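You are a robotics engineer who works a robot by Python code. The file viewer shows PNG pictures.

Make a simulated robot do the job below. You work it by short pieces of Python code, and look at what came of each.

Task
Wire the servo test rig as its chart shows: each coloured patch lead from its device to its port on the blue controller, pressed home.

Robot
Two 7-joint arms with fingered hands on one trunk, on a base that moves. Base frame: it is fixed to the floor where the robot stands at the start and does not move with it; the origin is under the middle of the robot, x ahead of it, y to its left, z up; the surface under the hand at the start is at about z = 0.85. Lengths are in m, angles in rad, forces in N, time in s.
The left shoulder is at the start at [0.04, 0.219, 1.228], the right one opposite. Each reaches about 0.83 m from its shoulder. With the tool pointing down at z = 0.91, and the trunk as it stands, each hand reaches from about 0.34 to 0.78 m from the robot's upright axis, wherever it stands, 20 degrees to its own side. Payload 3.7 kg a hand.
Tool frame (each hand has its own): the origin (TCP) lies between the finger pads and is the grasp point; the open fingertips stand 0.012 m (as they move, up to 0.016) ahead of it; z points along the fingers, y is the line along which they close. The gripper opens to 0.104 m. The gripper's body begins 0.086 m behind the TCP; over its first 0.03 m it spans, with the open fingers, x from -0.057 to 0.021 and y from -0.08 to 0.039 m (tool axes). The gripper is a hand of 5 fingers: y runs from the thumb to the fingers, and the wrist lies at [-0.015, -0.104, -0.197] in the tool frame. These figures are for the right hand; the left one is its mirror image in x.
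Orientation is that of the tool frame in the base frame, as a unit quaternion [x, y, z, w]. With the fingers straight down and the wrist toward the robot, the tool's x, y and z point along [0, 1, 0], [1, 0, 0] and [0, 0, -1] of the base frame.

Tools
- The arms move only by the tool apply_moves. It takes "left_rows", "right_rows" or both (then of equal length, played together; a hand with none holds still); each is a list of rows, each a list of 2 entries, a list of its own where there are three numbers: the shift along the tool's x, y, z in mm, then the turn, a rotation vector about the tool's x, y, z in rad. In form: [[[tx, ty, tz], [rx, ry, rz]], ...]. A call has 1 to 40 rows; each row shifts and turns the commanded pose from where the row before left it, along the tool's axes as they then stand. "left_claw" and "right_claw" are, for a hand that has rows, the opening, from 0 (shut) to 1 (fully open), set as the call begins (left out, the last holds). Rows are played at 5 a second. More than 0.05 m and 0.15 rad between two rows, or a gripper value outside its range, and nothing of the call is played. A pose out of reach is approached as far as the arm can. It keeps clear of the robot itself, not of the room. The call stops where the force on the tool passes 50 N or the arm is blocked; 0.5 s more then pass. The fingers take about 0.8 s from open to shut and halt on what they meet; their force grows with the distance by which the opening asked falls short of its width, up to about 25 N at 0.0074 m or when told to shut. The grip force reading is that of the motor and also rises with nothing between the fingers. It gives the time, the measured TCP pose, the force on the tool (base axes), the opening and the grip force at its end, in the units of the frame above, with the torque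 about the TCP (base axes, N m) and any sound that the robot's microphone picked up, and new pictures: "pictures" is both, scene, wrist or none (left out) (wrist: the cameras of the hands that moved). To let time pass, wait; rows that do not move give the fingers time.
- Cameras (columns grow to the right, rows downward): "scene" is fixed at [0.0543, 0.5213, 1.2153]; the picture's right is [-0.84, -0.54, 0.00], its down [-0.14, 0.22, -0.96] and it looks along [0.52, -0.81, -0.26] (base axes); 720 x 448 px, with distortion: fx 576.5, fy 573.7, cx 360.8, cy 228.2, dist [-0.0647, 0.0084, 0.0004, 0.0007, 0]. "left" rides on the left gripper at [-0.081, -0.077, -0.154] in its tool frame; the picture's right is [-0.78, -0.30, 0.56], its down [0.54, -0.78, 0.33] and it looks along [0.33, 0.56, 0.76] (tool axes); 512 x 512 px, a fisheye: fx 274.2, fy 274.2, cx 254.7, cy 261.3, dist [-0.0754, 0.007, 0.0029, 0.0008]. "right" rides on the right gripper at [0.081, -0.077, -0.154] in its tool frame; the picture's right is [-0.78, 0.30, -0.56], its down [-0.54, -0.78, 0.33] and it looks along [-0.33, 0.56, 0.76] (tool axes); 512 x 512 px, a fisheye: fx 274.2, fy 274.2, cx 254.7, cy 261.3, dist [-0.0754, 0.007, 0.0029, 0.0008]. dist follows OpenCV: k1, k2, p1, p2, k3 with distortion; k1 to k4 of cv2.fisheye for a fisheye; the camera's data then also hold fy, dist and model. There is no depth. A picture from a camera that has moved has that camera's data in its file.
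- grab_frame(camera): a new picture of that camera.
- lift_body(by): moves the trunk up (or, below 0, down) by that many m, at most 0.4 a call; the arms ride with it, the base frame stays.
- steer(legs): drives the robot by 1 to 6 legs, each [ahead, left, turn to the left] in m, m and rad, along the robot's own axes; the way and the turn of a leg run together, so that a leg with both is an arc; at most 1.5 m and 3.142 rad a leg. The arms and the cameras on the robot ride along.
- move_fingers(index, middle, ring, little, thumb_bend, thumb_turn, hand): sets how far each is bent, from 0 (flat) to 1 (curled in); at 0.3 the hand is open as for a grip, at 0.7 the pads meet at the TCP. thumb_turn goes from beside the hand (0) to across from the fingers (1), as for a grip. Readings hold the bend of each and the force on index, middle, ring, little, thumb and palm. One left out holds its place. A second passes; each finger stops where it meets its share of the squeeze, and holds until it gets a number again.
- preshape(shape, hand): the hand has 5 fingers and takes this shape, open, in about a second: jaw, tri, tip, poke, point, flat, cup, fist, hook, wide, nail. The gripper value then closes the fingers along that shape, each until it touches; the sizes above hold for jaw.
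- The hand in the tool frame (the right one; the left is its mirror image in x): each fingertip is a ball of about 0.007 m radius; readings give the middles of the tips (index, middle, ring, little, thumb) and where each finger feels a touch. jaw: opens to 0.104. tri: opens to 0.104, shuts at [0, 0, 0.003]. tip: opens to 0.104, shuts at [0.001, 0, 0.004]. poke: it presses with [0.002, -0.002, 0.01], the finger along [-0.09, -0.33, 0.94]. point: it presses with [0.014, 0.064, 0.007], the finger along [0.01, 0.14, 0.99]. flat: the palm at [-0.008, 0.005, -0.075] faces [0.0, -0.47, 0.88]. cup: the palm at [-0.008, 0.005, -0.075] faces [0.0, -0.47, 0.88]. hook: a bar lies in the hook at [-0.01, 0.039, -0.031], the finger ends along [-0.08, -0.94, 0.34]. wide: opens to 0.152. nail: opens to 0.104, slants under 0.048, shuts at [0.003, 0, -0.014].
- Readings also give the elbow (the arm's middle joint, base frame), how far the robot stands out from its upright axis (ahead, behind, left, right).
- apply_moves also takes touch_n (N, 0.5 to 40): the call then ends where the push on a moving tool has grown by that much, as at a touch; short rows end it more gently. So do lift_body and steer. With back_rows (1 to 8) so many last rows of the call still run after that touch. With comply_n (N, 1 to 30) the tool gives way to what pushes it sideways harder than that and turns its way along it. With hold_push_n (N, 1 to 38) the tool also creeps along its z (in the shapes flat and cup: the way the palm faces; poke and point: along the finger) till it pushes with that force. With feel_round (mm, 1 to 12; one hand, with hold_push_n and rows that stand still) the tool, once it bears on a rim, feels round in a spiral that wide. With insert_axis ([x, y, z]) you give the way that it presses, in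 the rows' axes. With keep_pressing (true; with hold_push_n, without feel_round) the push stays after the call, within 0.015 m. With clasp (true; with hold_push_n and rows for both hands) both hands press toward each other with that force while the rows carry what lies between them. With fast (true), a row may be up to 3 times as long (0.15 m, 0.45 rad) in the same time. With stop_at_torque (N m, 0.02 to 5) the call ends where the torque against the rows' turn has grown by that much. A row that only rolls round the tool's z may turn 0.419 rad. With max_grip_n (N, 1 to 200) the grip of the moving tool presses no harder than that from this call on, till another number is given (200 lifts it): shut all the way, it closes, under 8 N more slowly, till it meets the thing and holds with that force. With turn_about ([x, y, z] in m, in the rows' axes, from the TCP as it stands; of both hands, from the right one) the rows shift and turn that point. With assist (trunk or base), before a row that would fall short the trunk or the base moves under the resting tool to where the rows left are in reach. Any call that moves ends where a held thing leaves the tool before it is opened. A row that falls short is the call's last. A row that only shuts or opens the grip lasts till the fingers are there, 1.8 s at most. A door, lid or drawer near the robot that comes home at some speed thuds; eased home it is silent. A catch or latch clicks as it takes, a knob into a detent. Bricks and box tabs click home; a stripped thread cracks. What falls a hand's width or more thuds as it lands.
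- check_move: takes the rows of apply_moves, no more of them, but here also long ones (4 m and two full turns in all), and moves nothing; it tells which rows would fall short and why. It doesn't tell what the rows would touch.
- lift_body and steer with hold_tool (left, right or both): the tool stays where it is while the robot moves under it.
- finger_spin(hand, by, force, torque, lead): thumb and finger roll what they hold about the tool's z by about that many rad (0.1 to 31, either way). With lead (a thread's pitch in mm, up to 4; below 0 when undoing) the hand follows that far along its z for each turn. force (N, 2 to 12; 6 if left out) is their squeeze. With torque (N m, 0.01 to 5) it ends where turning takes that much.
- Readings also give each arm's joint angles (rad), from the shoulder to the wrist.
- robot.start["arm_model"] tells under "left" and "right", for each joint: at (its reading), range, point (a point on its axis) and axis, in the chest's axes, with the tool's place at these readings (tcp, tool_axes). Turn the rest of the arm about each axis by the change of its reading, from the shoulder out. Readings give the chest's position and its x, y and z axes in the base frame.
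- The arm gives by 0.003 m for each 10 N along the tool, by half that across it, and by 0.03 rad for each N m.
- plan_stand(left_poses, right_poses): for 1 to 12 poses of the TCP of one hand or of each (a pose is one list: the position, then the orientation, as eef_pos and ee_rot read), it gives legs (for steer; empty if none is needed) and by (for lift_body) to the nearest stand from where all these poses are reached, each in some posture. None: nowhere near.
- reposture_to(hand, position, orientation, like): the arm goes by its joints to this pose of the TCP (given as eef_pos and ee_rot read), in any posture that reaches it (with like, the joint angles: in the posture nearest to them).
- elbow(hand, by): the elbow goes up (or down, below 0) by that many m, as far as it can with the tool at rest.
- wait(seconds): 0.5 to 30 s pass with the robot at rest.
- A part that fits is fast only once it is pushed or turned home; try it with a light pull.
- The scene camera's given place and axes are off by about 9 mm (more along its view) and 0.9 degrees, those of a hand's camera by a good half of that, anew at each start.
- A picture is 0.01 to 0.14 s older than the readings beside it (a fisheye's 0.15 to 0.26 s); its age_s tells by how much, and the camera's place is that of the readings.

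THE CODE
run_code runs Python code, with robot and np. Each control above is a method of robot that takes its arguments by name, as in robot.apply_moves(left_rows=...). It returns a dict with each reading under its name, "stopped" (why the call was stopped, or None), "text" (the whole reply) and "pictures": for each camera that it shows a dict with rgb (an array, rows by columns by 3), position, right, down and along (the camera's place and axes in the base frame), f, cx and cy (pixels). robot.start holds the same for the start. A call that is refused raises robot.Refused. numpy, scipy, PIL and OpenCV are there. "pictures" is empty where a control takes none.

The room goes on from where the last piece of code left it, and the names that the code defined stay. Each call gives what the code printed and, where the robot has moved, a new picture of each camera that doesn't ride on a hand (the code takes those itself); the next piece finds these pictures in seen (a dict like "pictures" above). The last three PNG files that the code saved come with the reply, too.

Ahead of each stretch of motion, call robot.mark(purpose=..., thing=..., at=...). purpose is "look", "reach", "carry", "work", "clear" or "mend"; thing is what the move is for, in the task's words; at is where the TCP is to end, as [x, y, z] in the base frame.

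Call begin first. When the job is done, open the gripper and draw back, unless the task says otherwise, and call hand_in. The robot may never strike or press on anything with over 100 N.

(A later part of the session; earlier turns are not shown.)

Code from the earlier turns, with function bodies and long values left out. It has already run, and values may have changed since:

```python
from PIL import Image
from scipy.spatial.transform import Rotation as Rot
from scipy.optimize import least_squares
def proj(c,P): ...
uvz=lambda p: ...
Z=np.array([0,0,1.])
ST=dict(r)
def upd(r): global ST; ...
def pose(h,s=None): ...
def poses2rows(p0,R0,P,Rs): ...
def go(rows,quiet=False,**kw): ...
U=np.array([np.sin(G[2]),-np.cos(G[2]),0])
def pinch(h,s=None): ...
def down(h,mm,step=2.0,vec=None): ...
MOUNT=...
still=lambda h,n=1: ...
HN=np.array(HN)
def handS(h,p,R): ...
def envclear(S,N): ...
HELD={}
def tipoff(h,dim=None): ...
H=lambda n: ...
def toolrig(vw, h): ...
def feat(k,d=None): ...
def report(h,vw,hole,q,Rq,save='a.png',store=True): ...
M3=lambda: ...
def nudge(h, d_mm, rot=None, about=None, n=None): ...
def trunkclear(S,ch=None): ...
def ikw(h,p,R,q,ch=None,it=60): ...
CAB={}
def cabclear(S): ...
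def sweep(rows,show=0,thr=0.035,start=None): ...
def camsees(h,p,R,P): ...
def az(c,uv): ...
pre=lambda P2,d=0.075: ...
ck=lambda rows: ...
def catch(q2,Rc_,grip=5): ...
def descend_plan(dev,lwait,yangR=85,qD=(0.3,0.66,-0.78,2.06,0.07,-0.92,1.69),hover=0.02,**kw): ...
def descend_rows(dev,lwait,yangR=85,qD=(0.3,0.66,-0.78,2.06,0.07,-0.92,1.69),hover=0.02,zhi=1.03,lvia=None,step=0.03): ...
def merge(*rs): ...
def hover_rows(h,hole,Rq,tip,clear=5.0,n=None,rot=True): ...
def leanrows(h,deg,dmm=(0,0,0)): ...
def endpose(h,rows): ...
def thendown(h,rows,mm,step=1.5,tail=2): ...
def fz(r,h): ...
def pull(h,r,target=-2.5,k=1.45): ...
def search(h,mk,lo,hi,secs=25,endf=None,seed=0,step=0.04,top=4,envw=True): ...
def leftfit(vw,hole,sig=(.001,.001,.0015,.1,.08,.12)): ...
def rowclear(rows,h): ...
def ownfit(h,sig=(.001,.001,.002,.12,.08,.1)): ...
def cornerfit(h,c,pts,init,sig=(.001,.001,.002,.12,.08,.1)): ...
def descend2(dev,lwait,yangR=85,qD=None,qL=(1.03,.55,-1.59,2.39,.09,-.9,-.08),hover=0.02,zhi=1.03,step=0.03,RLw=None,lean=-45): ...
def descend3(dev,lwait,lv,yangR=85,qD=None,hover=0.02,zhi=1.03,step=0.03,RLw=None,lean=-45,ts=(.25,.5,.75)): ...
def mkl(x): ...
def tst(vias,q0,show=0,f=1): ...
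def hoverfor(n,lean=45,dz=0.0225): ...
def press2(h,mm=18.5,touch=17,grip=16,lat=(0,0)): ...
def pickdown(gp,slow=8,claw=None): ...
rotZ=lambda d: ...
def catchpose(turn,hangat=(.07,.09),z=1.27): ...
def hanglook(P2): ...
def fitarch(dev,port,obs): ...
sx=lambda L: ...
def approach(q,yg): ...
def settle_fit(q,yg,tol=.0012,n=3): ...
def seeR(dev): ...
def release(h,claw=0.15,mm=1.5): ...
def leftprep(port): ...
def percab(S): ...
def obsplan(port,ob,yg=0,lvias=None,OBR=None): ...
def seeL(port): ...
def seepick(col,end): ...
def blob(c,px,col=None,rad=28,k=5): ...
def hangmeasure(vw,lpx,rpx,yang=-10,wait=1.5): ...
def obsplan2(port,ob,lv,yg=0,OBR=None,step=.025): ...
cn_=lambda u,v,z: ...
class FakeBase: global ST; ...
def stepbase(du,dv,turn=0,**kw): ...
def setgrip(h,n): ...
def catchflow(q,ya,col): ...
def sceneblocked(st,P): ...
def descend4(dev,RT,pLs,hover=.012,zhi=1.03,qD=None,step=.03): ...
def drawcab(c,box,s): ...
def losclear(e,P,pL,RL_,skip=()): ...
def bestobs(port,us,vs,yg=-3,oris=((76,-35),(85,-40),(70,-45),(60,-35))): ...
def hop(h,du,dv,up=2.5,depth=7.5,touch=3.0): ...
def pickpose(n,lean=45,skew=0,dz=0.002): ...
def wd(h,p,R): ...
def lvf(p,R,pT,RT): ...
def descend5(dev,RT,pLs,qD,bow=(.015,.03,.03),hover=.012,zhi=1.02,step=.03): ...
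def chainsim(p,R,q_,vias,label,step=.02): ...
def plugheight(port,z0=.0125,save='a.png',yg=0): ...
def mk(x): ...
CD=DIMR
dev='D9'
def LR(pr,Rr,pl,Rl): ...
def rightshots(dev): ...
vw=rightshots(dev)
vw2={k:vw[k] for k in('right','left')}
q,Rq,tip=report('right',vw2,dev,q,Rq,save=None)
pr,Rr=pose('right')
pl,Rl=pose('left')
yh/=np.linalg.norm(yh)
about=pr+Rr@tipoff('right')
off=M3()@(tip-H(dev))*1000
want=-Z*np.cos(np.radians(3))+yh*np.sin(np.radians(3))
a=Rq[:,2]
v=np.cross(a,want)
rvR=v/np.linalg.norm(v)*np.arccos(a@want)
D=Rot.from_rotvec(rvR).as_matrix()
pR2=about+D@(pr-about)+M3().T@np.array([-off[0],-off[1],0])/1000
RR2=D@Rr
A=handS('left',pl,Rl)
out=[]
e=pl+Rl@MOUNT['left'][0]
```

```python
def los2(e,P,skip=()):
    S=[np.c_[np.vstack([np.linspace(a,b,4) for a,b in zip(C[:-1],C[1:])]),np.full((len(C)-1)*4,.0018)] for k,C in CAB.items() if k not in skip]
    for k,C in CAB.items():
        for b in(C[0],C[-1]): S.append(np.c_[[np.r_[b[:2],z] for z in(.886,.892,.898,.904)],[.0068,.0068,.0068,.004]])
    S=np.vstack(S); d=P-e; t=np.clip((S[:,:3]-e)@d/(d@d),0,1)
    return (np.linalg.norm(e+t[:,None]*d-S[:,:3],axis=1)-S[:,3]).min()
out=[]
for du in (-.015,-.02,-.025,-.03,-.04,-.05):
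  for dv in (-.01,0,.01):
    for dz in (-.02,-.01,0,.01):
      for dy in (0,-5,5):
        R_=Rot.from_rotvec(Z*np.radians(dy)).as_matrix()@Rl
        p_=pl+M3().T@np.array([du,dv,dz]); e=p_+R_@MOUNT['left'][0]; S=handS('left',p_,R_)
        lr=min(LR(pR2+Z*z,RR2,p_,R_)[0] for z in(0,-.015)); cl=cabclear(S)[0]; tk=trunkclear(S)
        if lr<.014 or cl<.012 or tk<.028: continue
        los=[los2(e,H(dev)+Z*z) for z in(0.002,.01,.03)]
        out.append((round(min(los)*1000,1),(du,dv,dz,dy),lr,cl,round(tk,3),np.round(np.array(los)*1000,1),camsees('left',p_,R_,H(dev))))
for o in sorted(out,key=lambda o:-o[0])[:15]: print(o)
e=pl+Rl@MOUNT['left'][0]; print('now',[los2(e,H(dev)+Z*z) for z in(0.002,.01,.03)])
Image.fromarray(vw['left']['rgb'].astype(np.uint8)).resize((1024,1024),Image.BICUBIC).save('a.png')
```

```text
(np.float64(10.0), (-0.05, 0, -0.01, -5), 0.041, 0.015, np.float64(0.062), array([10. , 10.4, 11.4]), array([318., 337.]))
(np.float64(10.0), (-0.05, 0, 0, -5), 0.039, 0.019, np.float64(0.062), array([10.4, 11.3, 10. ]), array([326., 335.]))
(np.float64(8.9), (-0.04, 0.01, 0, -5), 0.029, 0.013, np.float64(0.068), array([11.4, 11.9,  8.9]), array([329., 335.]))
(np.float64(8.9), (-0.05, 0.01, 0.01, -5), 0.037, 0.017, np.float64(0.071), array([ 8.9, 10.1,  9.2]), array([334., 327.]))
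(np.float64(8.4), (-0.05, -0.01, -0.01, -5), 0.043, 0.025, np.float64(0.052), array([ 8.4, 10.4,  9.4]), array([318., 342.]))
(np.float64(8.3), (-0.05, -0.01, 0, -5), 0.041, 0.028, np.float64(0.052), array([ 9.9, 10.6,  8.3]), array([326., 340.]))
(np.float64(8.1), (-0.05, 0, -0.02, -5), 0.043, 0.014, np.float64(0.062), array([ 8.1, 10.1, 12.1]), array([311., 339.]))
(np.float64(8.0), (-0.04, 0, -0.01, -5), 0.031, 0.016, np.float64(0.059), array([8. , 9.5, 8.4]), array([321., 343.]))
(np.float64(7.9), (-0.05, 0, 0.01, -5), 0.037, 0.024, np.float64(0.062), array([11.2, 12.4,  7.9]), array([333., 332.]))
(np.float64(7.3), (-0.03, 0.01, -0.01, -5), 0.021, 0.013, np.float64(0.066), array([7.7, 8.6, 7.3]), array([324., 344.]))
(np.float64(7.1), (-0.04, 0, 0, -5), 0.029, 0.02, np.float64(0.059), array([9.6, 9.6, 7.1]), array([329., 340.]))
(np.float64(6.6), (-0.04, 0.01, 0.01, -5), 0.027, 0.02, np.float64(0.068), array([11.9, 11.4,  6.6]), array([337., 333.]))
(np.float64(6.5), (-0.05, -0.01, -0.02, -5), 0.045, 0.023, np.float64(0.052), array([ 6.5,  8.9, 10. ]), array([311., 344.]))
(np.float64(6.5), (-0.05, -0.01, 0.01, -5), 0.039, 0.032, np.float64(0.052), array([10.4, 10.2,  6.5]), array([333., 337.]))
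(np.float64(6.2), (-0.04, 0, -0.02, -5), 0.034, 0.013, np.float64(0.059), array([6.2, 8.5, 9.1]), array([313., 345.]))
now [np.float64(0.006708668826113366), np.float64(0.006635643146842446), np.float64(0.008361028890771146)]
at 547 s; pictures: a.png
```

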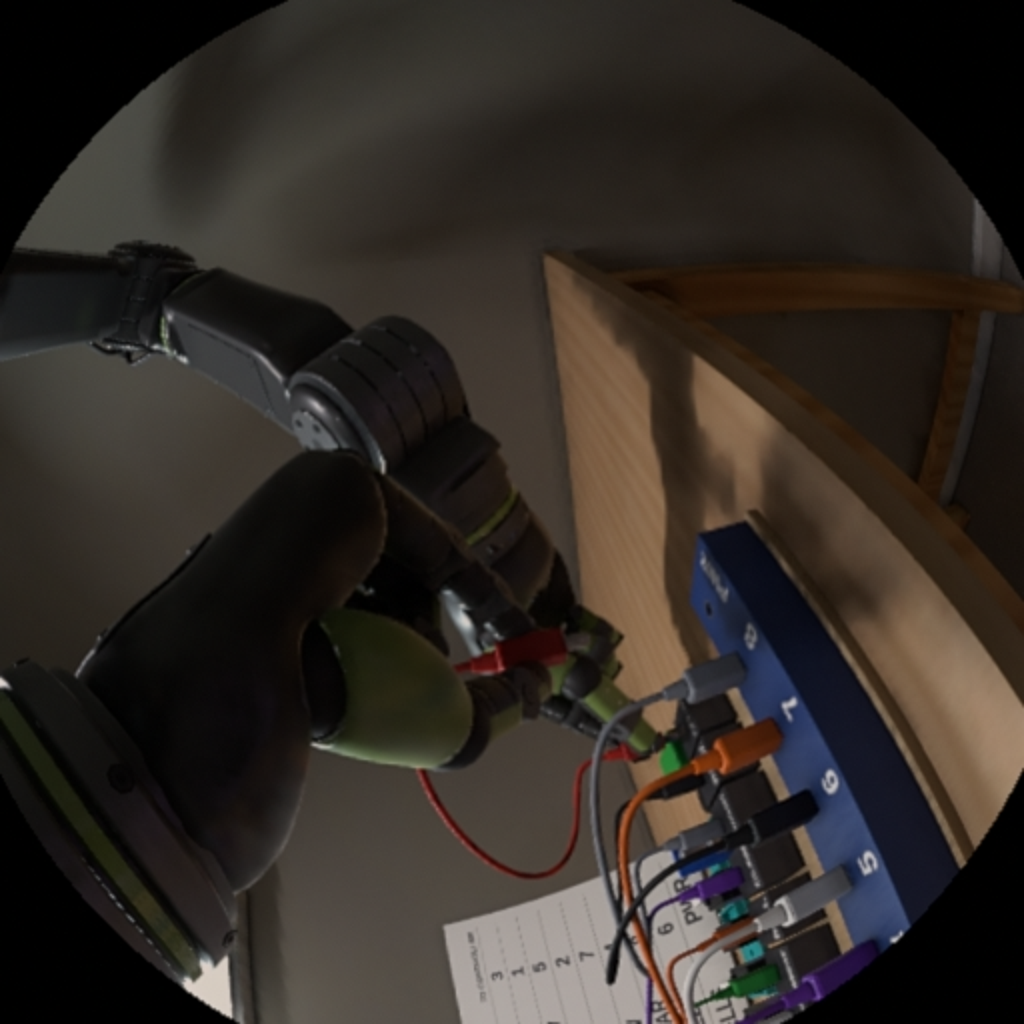

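```python
pl2=pl+M3().T@np.array([-.03,.006,-.006]); Rl2=Rot.from_rotvec(Z*np.radians(-4)).as_matrix()@Rl
n=6; s_l=[.12,.35,.62,.85,.97,1]; s_r=[.03,.15,.4,.68,.9,1]
dR=M3().T@np.array([-off[0],-off[1],-1.0])/1000
PL=[pl+(pl2-pl)*s for s in s_l]; RLs=[Rot.from_rotvec(Z*np.radians(-4)*s).as_matrix()@Rl for s in s_l]
PR=[];RRs=[]
for s in s_r:
    D=Rot.from_rotvec(rvR*s).as_matrix(); PR.append(about+D@(pr-about)+dR*s); RRs.append(D@Rr)
rows={'left_rows':poses2rows(pl,Rl,PL,RLs),'right_rows':poses2rows(pr,Rr,PR,RRs)}
st=sweep(rows); print(ck(rows)); print([LR(a,b,c,d)[0] for a,b,c,d in zip(PR,RRs,PL,RLs)])
```

```text
rows 6 near: [(0.012, 'r:dev', 'thumb', 3), (0.016, 'LR', 'little/cam', 0), (0.017, 'l:lead', 'orange', 'thumb', 5), (0.017, 'r:bat', 'index', 0), (0.025, 'r:lead', 'black', 'thumb', 0), (0.032, 'r:wall', 'arm', 0)]
  end left [ 0.92  0.07 -1.63  2.    0.19 -0.73 -0.37] elbow [-0.37 -0.13  1.02] min margin 0.36
  end right [ 0.57  1.56 -1.61  2.24  2.19  0.94 -0.06] elbow [ 0.42 -0.15  1.19] min margin 0.27
  sep [0.14 0.14]
every row is in reach
[0.016, 0.019, 0.022, 0.024, 0.024, 0.023]
at 547 s; pictures: scene
```

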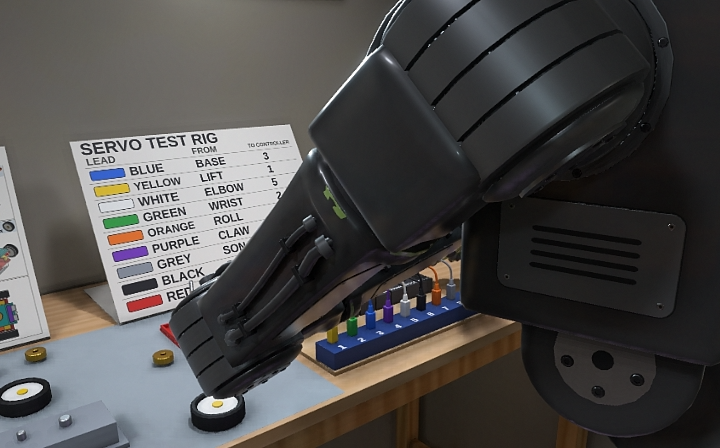

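```python
robot.mark(purpose='mend',thing='red patch lead plug at CELLS',at=[float(x) for x in PR[-1]])
r=go(rows)
vw=rightshots(dev); vw2={k:vw[k] for k in('right','left')}
p_,R_=toolrig(vw,'right'); q0=p_+R_@HELD['right'][0]; Rq0=R_@HELD['right'][1]
report('right',vw2,dev,q0,Rq0,store=False)
```

```text
t 548.8 stopped: None
  > left_touch: [[-0.0011, 0.0046, 0.0033], -, -, -, [0.0, -0.0058, 0.0021]]
  > right_touch: [[0.0005, 0.0064, 0.0052], -, -, -, [0.0034, -0.0049, 0.0032]]
  > left joints allow a turn about the tool's z of: [1.571, -1.047]
  > right joints allow a turn about the tool's z of: [0.524, -5.061]
  left uvz [ 0.0835 -0.0189  0.9547] F [ 1.  -0.6 -0.5] T [ 0.   -0.01  0.04] open 0.0054 grip 11.0 ff [10.6, 0.0, 0.0, 0.0, 10.6, 0.0] 
     q [0.916, 0.068, -1.625, 2.009, 0.195, -0.744, -0.375] elbow [-0.374 -0.137  1.02 ] tips [-0.0014, 0.0081, 0.004] [-0.0008, -0.0109, 0.0037]
  right uvz [0.1323 0.1024 0.9049] F [-0.5  1.  -0.1] T [ 0.01 -0.02  0.01] open 0.0018 grip 4.7 ff [4.9, 0.0, 0.1, 0.0, 4.7, 0.0] 
     q [0.569, 1.557, -1.602, 2.248, 2.196, 0.946, -0.077] elbow [ 0.42  -0.155  1.193] tips [0.0008, 0.0086, 0.0049] [0.0053, -0.0092, 0.0023]
  cam [-0.5 -1.3  0.7  1.6  0.6  3.4] D5(0.95 0.3,3.1 r0.5) D6(0.95 0.3,2.8 r0.2) D7(0.96 0.7,2.7 r0.2) D8(0.95 0.7,2.3 r0.3)
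  cam [ 0.8 -1.  -0.3 -0.3  1.4 -0.9] C7(0.93 -1.6,1.6 r0.2) C8(0.98 -1.4,1.4 r0.1) C9(0.96 -1.4,1.1 r0.1) D5(0.88 -1.7,0.8 r0.1) D8(0.91 -1.4,0.6 r0.2)
tips [array([ 2.7,  3.8, 26.9]), array([ -5.3, -12.9,  25.9])]
right hole [253.3 335.3]
left hole [328.8 352.6]
scene hole [415.3 275.7]
right axis [ 0.02   0.05  -0.999] | tip-hole mm [-1.  -0.8  5.3] | in tool [3.5 2.1 4.8] [-0.71 -0.28  0.65] y [ 0.23 -0.96 -0.16]
at 549 s; pictures: scene, b.png, c.png, a.png
```

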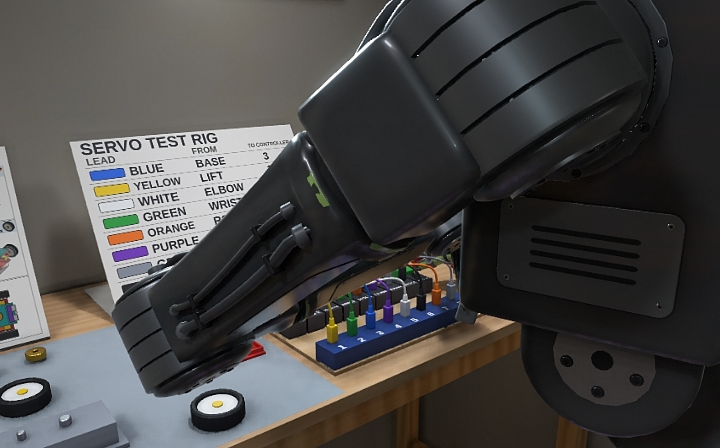

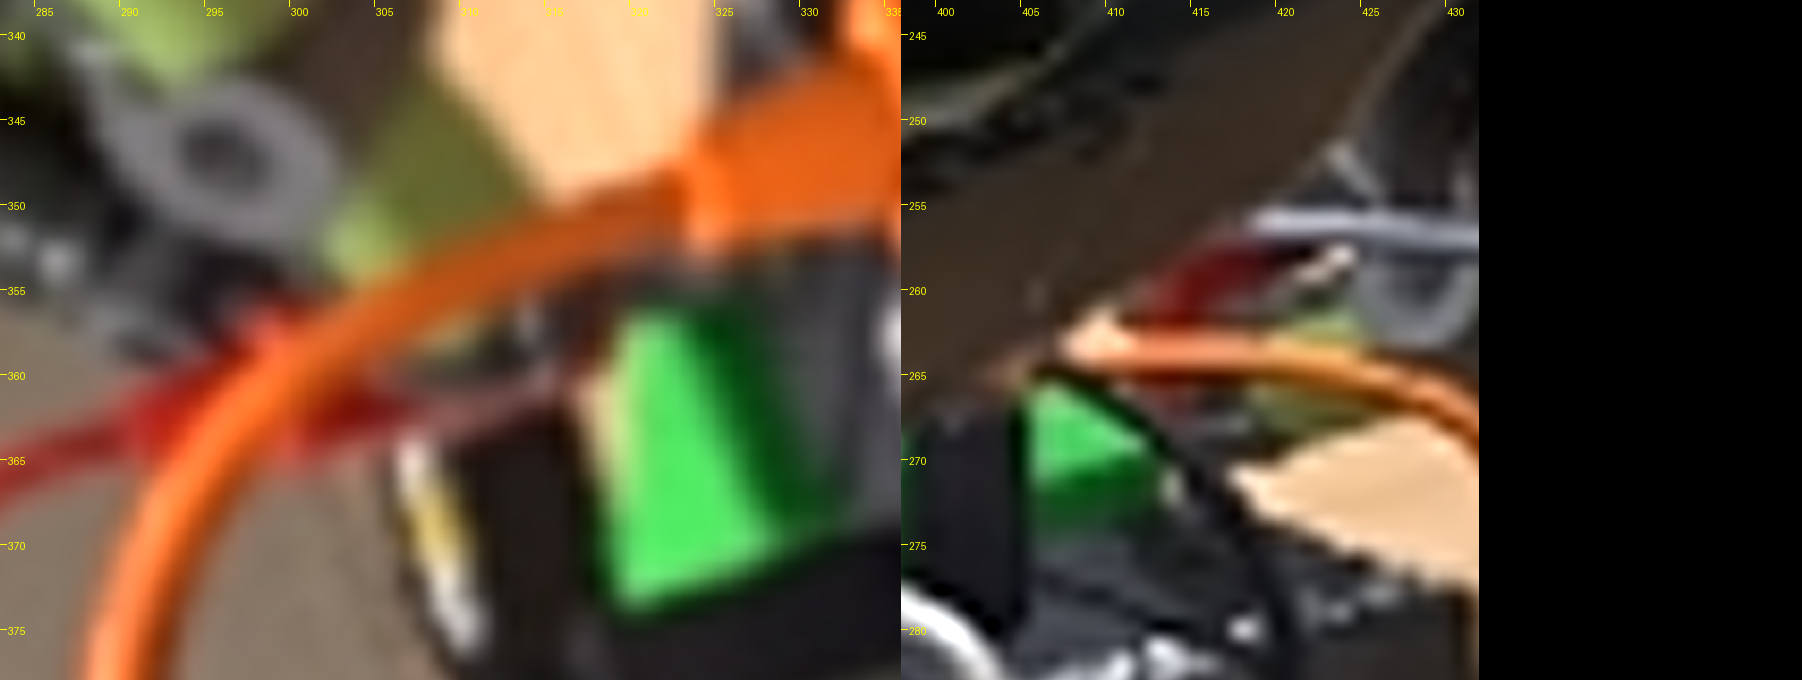

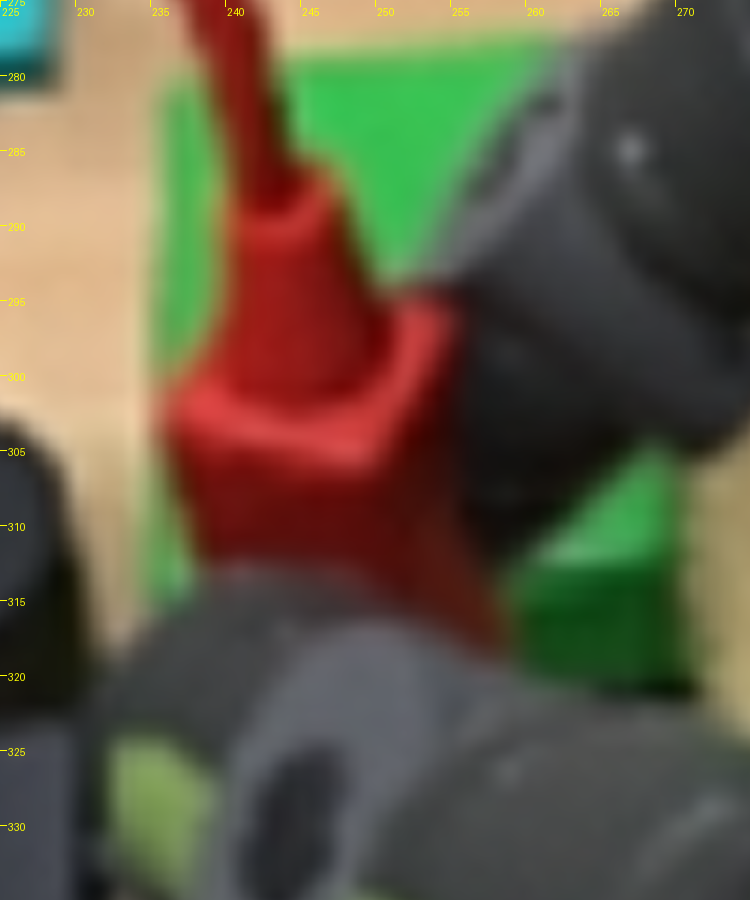

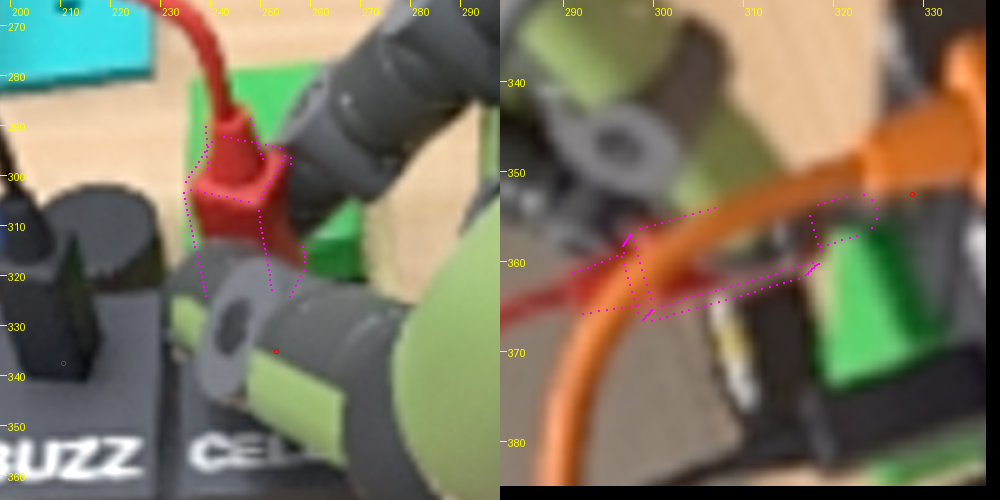

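```python
p,R=pose('right'); print('by arm',np.round(off+M3()@(p+R@tipoff('right')-about)*1000,1))
z0=uvz(p)
rows=nudge('right',(.8,.6,-1.5),n=2); rows['right_rows']+=down('right',9.5,1.5)['right_rows']
robot.mark(purpose='work',thing='red patch lead plug into CELLS',at=[float(x) for x in p-Z*.0145])
r=go(rows,touch_n=3.0)
print('went',np.round((uvz(pose('right')[0])-z0)*1000,1))
vw=rightshots(dev); vw2={k:vw[k] for k in('right','left')}
p_,R_=toolrig(vw,'right'); q0=p_+R_@HELD['right'][0]; Rq0=R_@HELD['right'][1]
report('right',vw2,dev,q0,Rq0,store=False);
```

```text
by arm [-1.2 -0.4  4.4]
t 550.9 stopped: stopped in row 8 (right hand): the force on the tool changed by as much as was asked; the commanded pose now lies on the row's line, as far along as the tool got
  > left_touch: [[-0.0008, 0.005, 0.0039], -, -, -, [-0.0002, -0.0062, 0.0037]]
  > right_touch: [[0.0004, 0.007, 0.0051], -, -, -, [0.0033, -0.0029, 0.0028]]
  > right joints allow a turn about the tool's z of: [0.524, -5.061]
  > stopped in row 8 (right hand): the force on the tool changed by as much as was asked; the commanded pose now lies on the row's line, as far along as the tool got
  right uvz [0.134  0.1037 0.8975] F [ 1.  -0.3  0.1] T [-0.02  0.05  0.03] open 0.002 grip 9.9 ff [8.6, 0.0, 0.0, 0.0, 8.1, 0.1] 
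     q [0.56, 1.541, -1.604, 2.224, 2.182, 0.946, -0.061] elbow [ 0.421 -0.155  1.188] tips [0.0008, 0.0086, 0.0049] [0.0057, -0.0078, 0.0019]
went [ 2.3  2.9 -7.9]
  cam [-2.1 -0.7 -0.1  0.6 -1.1  0.6] D5(0.94 2.2,1.3 r0.1) D6(0.96 2.7,1.3 r0.0) D7(0.96 3.3,1.3 r0.2) D8(0.95 3.3,1.2 r0.0)
  cam [ 1.  -0.  -0.1  0.7  1.2 -0.6] C7(0.94 -1.6,0.2 r0.2) C8(0.98 -1.5,0.2 r0.1) C9(0.97 -1.3,0.5 r0.3) D5(0.89 -1.2,0.7 r0.3) D8(0.91 -1.3,0.3 r0.1)
tips [array([ 4.2,  5.5, 18.5]), array([ -3.3, -10.2,  18.5])]
right hole [250.2 329.4]
left hole [328.8 352.6]
scene hole [415.3 275.7]
right axis [ 0.021  0.049 -0.999] | tip-hole mm [ 0.5  0.9 -3.1] | in tool [3.5 2.1 4.8] [-0.71 -0.28  0.65] y [ 0.23 -0.96 -0.16]
at 551 s; pictures: scene, b.png, c.png, a.png
```

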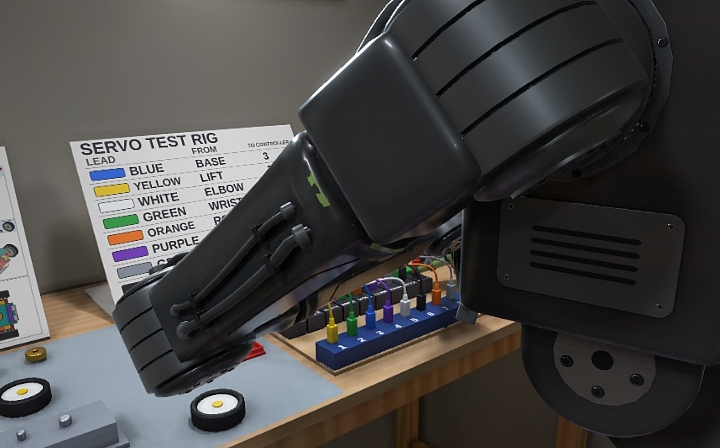

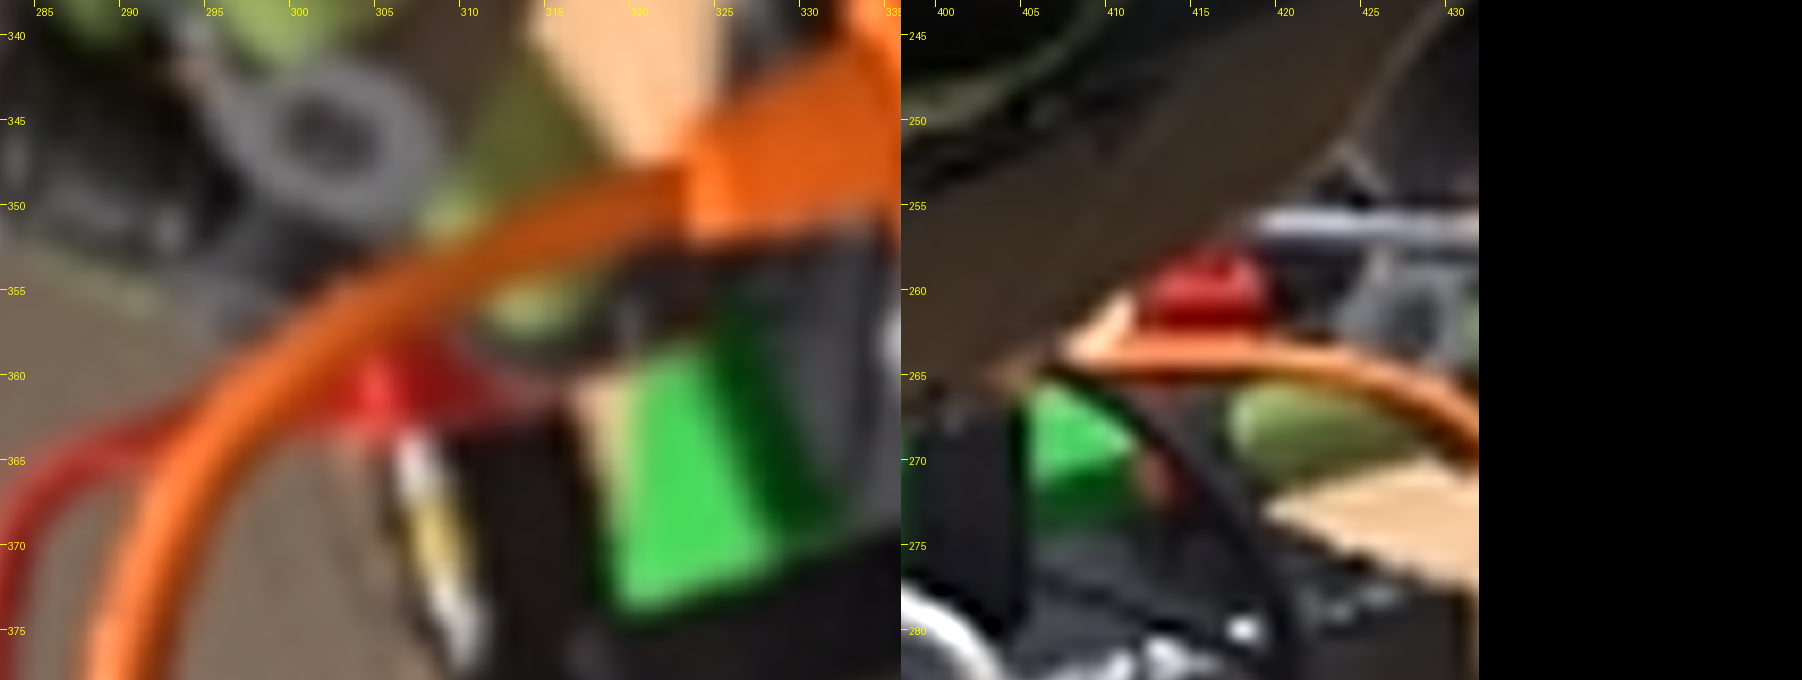

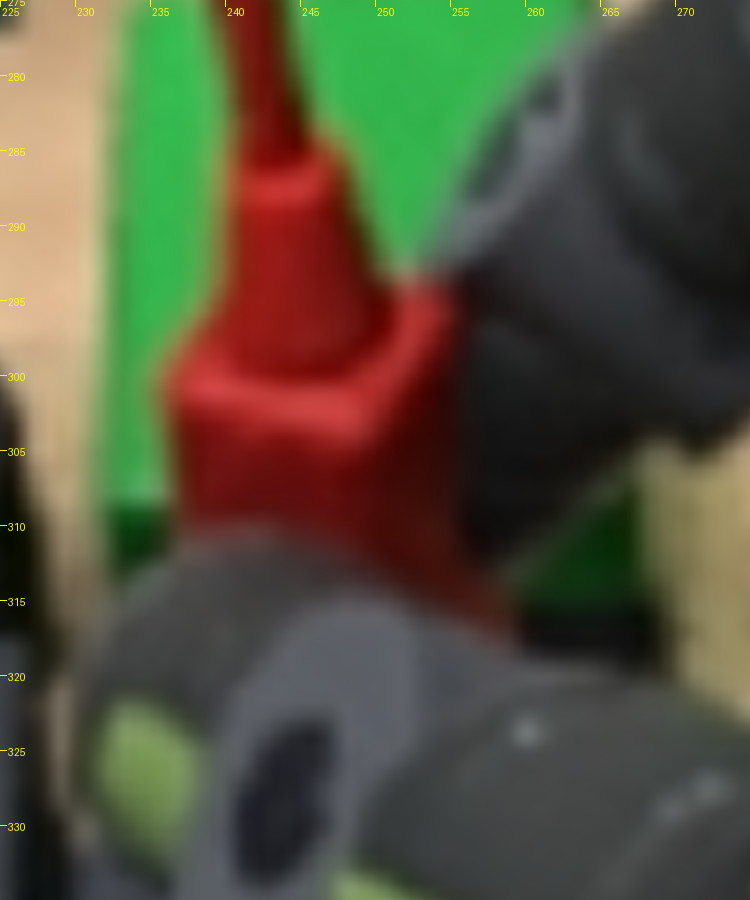

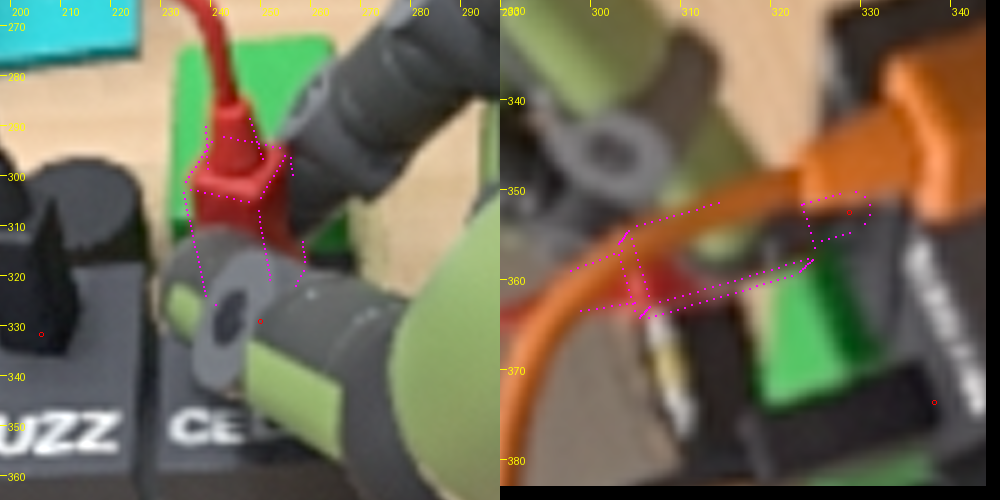

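```python
p,R=pose('right'); pl,Rl=pose('left'); print(uvz(p),ST['right_fingertips'][4])
yh=R[:,1].copy(); yh[2]=0; yh/=np.linalg.norm(yh)
axr=np.cross(-Z,yh)   # +: tip toward the index, top toward the thumb
about=p+R@pinch('right'); n=8; z0=uvz(p)
P=[];Rs=[]
for k in range(1,n+1):
    D=Rot.from_rotvec(axr*np.radians(3.0)*k/n).as_matrix(); P.append(about+D@(p-about)-Z*.0013*k); Rs.append(D@R)
sl=[.2,.55,.85,1,1,1,1,1]
rows={'right_rows':poses2rows(p,R,P,Rs),'left_rows':poses2rows(pl,Rl,[pl-U*.012*s for s in sl],[Rl]*n)}
print('thumb z change',[(np.round((P[-1]+Rs[-1]@np.array(ST['right_fingertips'][i]))[2]-(p+R@np.array(ST['right_fingertips'][i]))[2],4)) for i in(0,4)])
st=sweep(rows); print(ck(rows))
```

```text
[0.1351 0.1035 0.8972] [0.0057, -0.0078, 0.0019]
thumb z change [np.float64(-0.0099), np.float64(-0.0109)]
  rows 8 near: [(-0.006, 'r:dev', 'thumb', 7), (0.006, 'r:bat', 'index', 6), (0.013, 'l:lead', 'orange', 'thumb', 3), (0.024, 'LR', 'little/cam', 0), (0.024, 'r:table', 'thumb', 7), (0.027, 'r:lead', 'black', 'thumb', 0)]
  end right [ 0.53  1.5  -1.63  2.17  2.11  1.01 -0.04] elbow [ 0.42 -0.15  1.18] min margin 0.31
  end left [ 0.92  0.1  -1.62  2.03  0.2  -0.73 -0.38] elbow [-0.38 -0.14  1.02] min margin 0.47
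  sep [0.15 0.15 0.15]
every row is in reach
at 551 s; pictures: scene
```

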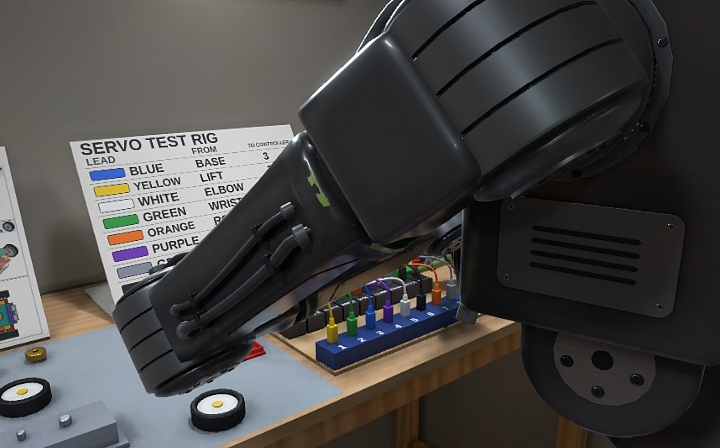

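```python
r=go(rows,touch_n=9.0,max_grip_n=12,right_claw=0.0)
print('went',np.round((uvz(pose('right')[0])-z0)*1000,1))
vw=rightshots(dev); vw2={k:vw[k] for k in('right','left')}
print(uvz(pose('right')[0]))
p_,R_=toolrig(vw,'right'); q0=p_+R_@HELD['right'][0]; Rq0=R_@HELD['right'][1]
report('right',vw2,dev,q0,Rq0,store=False);
```

```text
t 553.5 stopped: None
  > left_touch: [[-0.0007, 0.0047, 0.0036], -, -, -, [0.0001, -0.0057, 0.0029]]
  > right_touch: [[0.0005, 0.0082, 0.0047], -, -, -, [0.0054, -0.0018, 0.0026]]
  > left joints allow a turn about the tool's z of: [1.745, -1.047]
  > right joints allow a turn about the tool's z of: [0.698, -5.061]
  right uvz [0.1347 0.1042 0.892 ] F [1.3 0.1 7.7] T [0.03 0.03 0.02] open 0.0033 grip 11.6 ff [12.3, 0.0, 0.0, 0.0, 12.0, 0.0] 
     q [0.538, 1.504, -1.62, 2.189, 2.114, 1.012, -0.054] elbow [ 0.419 -0.147  1.176] tips [0.0011, 0.0098, 0.005] [0.0073, -0.0057, 0.0007]
  left uvz [ 0.0726 -0.0199  0.9538] F [0.8 0.5 0.4] T [-0.02  0.01  0.01] open 0.0053 grip 12.0 ff [11.4, 0.0, 0.1, 0.0, 11.4, 0.0] 
     q [0.923, 0.106, -1.623, 2.033, 0.202, -0.731, -0.377] elbow [-0.384 -0.137  1.023] tips [-0.0014, 0.0081, 0.004] [-0.0008, -0.0109, 0.0037]
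went [-0.4  0.7 -5.2]
  cam [-0.8 -1.1  0.7  1.2 -0.4 -0. ] D5(0.84 0.3,1.8 r0.2) D6(0.95 0.7,1.9 r0.1) D7(0.96 0.8,2.2 r0.1) D8(0.95 1.2,2.2 r0.1)
  cam [ 0.  -0.1  0.3  1.1 -0.1 -0. ] C7(0.95 0.1,0.3 r0.2) C8(0.98 -0.1,0.4 r0.3) C9(0.96 0.3,0.8 r0.4) D5(0.90 0.1,0.7 r0.2) D7(0.91 0.5,1.4 r1.0) D8(0.84 -0.6,-1.3 r1.9)
tips [array([ 5.1,  6.8, 14.8]), array([-2.3, -8.7, 15.7])]
right hole [248.  325.9]
left hole [325.1 345.2]
scene hole [415.3 275.7]
[0.1344 0.1029 0.8923]
right axis [ 0.04   0.106 -0.994] | tip-hole mm [ 1.7  2.4 -7.8] | in tool [3.5 2.1 4.8] [-0.71 -0.28  0.65] y [ 0.23 -0.96 -0.16]
at 554 s; pictures: scene, b.png, c.png, a.png
```

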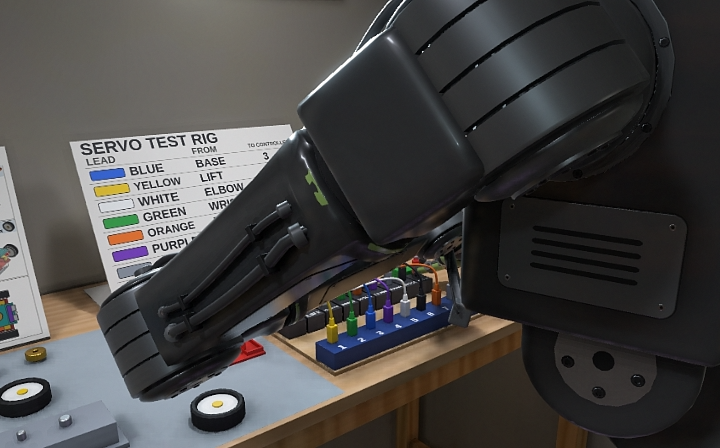

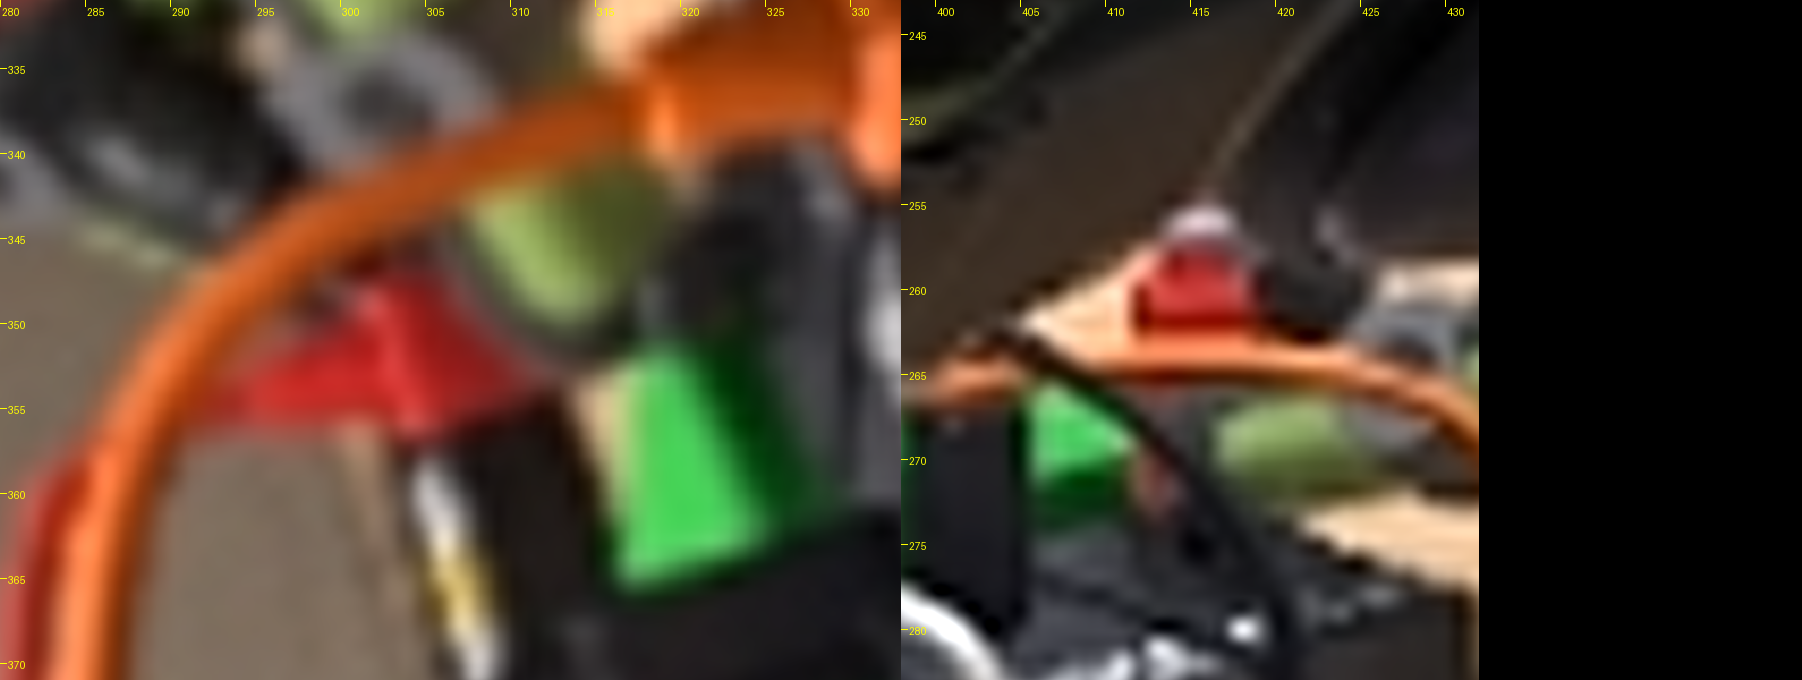

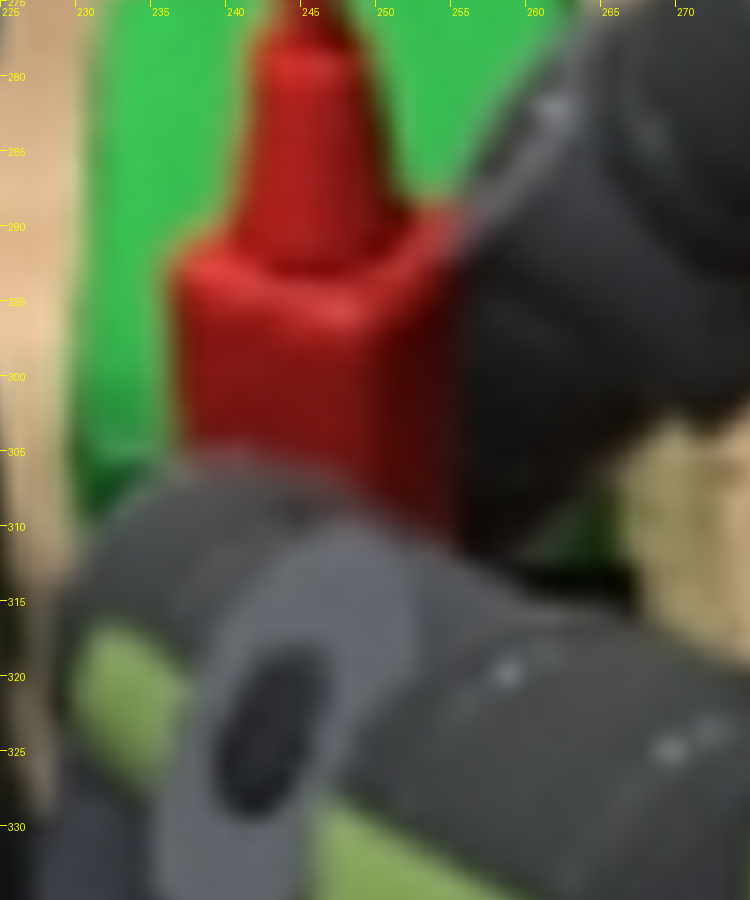

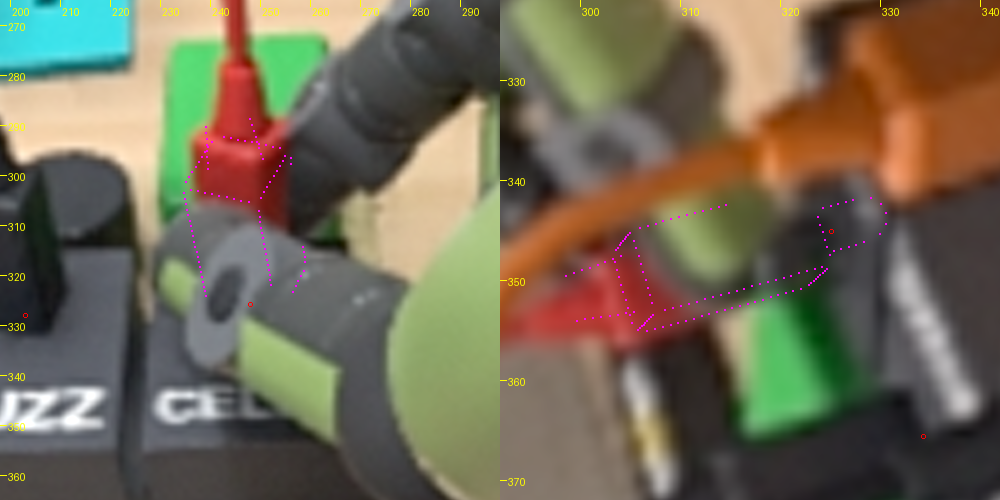

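```python
def holefit(h,vw,hole,pts,depth=5,sig=(.3,.3,.2),store=False,save='a.png'):
    # plug with its pin through the hole's mouth
    p,R=toolrig(vw,h); R0=R@HELD[h][1]
    def ps(x):
        Rq=R0@Rot.from_rotvec(np.array(sig)*x[:3]).as_matrix(); mouth=H(hole)-Z*.0015+M3().T@np.r_[x[4:6]*.0005,0]
        return mouth-Rq[:,2]*(CD['L']/2+CD['pin']-(x[3]-1.5)/1000),Rq
    def res(x):
        q,Rq=ps(x); return np.r_[np.concatenate([(proj(vw[a[0]],q+Rq@feat(a[1]))-a[2])/(a[3] if len(a)>3 else .4) for a in pts]),x[:3],x[4:6]]
    so=least_squares(res,np.r_[0,0,0,depth,0,0.],loss='soft_l1'); q,Rq=ps(so.x)
    print('depth %.1f'%so.x[3],'resid',[(a[0][0],a[1],[float(t) for t in np.round(proj(vw[a[0]],q+Rq@feat(a[1]))-a[2],1)]) for a in pts])
    return report(h,vw,hole,q,Rq,store=store,save=save)
pts=[('right',(1,-1,-1),(255.3,289.5),.8),('right',(1,1,-1),(248.8,296.2)),('right',(-1,1,-1),(236.8,292.7)),('right','boot',(245.5,277.8),.6),
('left','rear',(302.8,352.3),.5),('left','boot',(294,354.7),.7)]
q,Rq,tip=holefit('right',vw2,dev,pts)
r=upd(robot.wait(0.5)) if False else None
print(ST['right_force'] if 'right_force' in ST else [k for k in ST])
```

```text
depth 4.6 resid [('r', (1, -1, -1), [2.0, -0.3]), ('r', (1, 1, -1), [0.2, 0.1]), ('r', (-1, 1, -1), [-1.7, -0.1]), ('r', 'boot', [0.1, 0.2]), ('l', 'rear', [-0.3, 0.2]), ('l', 'boot', [1.2, 0.1])]
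right axis [-0.041 -0.109 -0.993] | tip-hole mm [-0.1 -0.4 -4.5] | in tool [5.7 4.9 3.7] [-0.65 -0.49  0.58] y [ 0.46 -0.86 -0.21]
['stopped', 'text', 'time', 'left_eef_pos', 'left_ee_rot', 'left_contact_force', 'left_torque', 'left_opening', 'left_gripper_force', 'left_shape', 'left_bend', 'left_finger forces', 'left_fingertips', 'left_touch', 'left_joint angles', 'left_elbow', 'right_eef_pos', 'right_ee_rot', 'right_contact_force', 'right_torque', 'right_opening', 'right_gripper_force', 'right_shape', 'right_bend', 'right_finger forces', 'right_fingertips', 'right_touch', 'right_joint angles', 'right_elbow', "left joints allow a turn about the tool's z of", "right joints allow a turn about the tool's z of", 'trunk travel left (down, up)', 'robot x, y, heading', 'stands out', 'chest position', 'chest axes', 'pictures']
at 554 s; pictures: a.png
```

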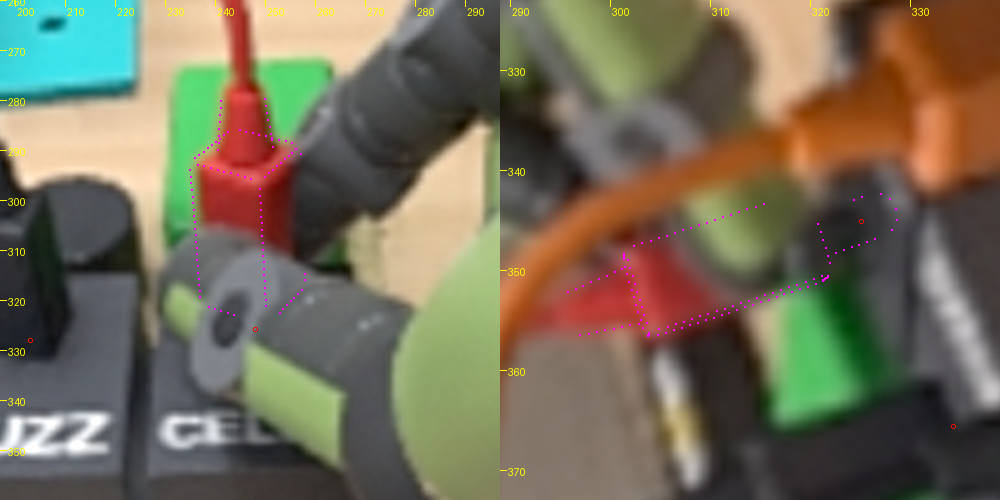

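```python
p,R=pose('right'); z0=uvz(p); about=p+R@pinch('right')
rows=nudge('right',(-.8,-2.2,0),axr*np.radians(1.5),about,n=2); rows['right_rows']+=down('right',3.0,1.0)['right_rows']+still('right',2)['right_rows']
r=go(rows,touch_n=6.0)
print('went',np.round((uvz(pose('right')[0])-z0)*1000,1), r.get('right_mean force'))
vw=rightshots(dev); vw2={k:vw[k] for k in('right','left')}
print(uvz(pose('right')[0]))
```

```text
t 555.4 stopped: None
  > left_mean force: [0.36, -0.07, -0.11]
  > left_touch: [[-0.0011, 0.0053, 0.0037], -, -, -, [-0.0016, -0.0056, 0.0029]]
  > right_mean force: [-0.5, -3.24, 7.45]
  > right_touch: [[0.0074, 0.0092, 0.0044], -, -, -, [0.0061, -0.0029, 0.003]]
  > right joints allow a turn about the tool's z of: [0.698, -4.887]
  right uvz [0.1334 0.1017 0.8905] F [5.2 1.1 4.6] T [-0.03  0.11 -0.06] open 0.0026 grip 12.4 ff [16.0, 0.0, 0.0, 0.0, 13.2, 0.1] 
     q [0.524, 1.487, -1.627, 2.18, 2.094, 1.049, -0.061] elbow [ 0.417 -0.145  1.172] tips [0.0062, 0.0105, 0.0053] [0.0064, -0.007, 0.0027]
went [-1.  -1.1 -1.8] [-0.5, -3.24, 7.45]
  cam [-3.6 -0.6  0.   0.6 -1.3  0.1] D6(0.94 4.3,1.3 r0.2) D7(0.96 5.2,1.4 r0.1) D8(0.95 5.7,1.3 r0.1)
  cam [-0.1  1.1 -1.5 -1.   0.5  0.9] C7(0.96 -0.7,-2.6 r0.4) C8(0.98 -0.7,-1.8 r0.1) C9(0.95 -0.3,-1.2 r0.4) D5(0.93 -0.2,-2.3 r0.3) D7(0.90 0.1,-1.3 r0.7) D8(0.82 -1.0,-3.9 r2.3)
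tips [array([-0.2,  6. , 14.5]), array([ -4.9, -10.2,   9.3])]
right hole [249.8 320.5]
left hole [325.  344.3]
scene hole [415.3 275.7]
[0.1358 0.1023 0.8883]
at 556 s; pictures: scene, b.png, c.png
```

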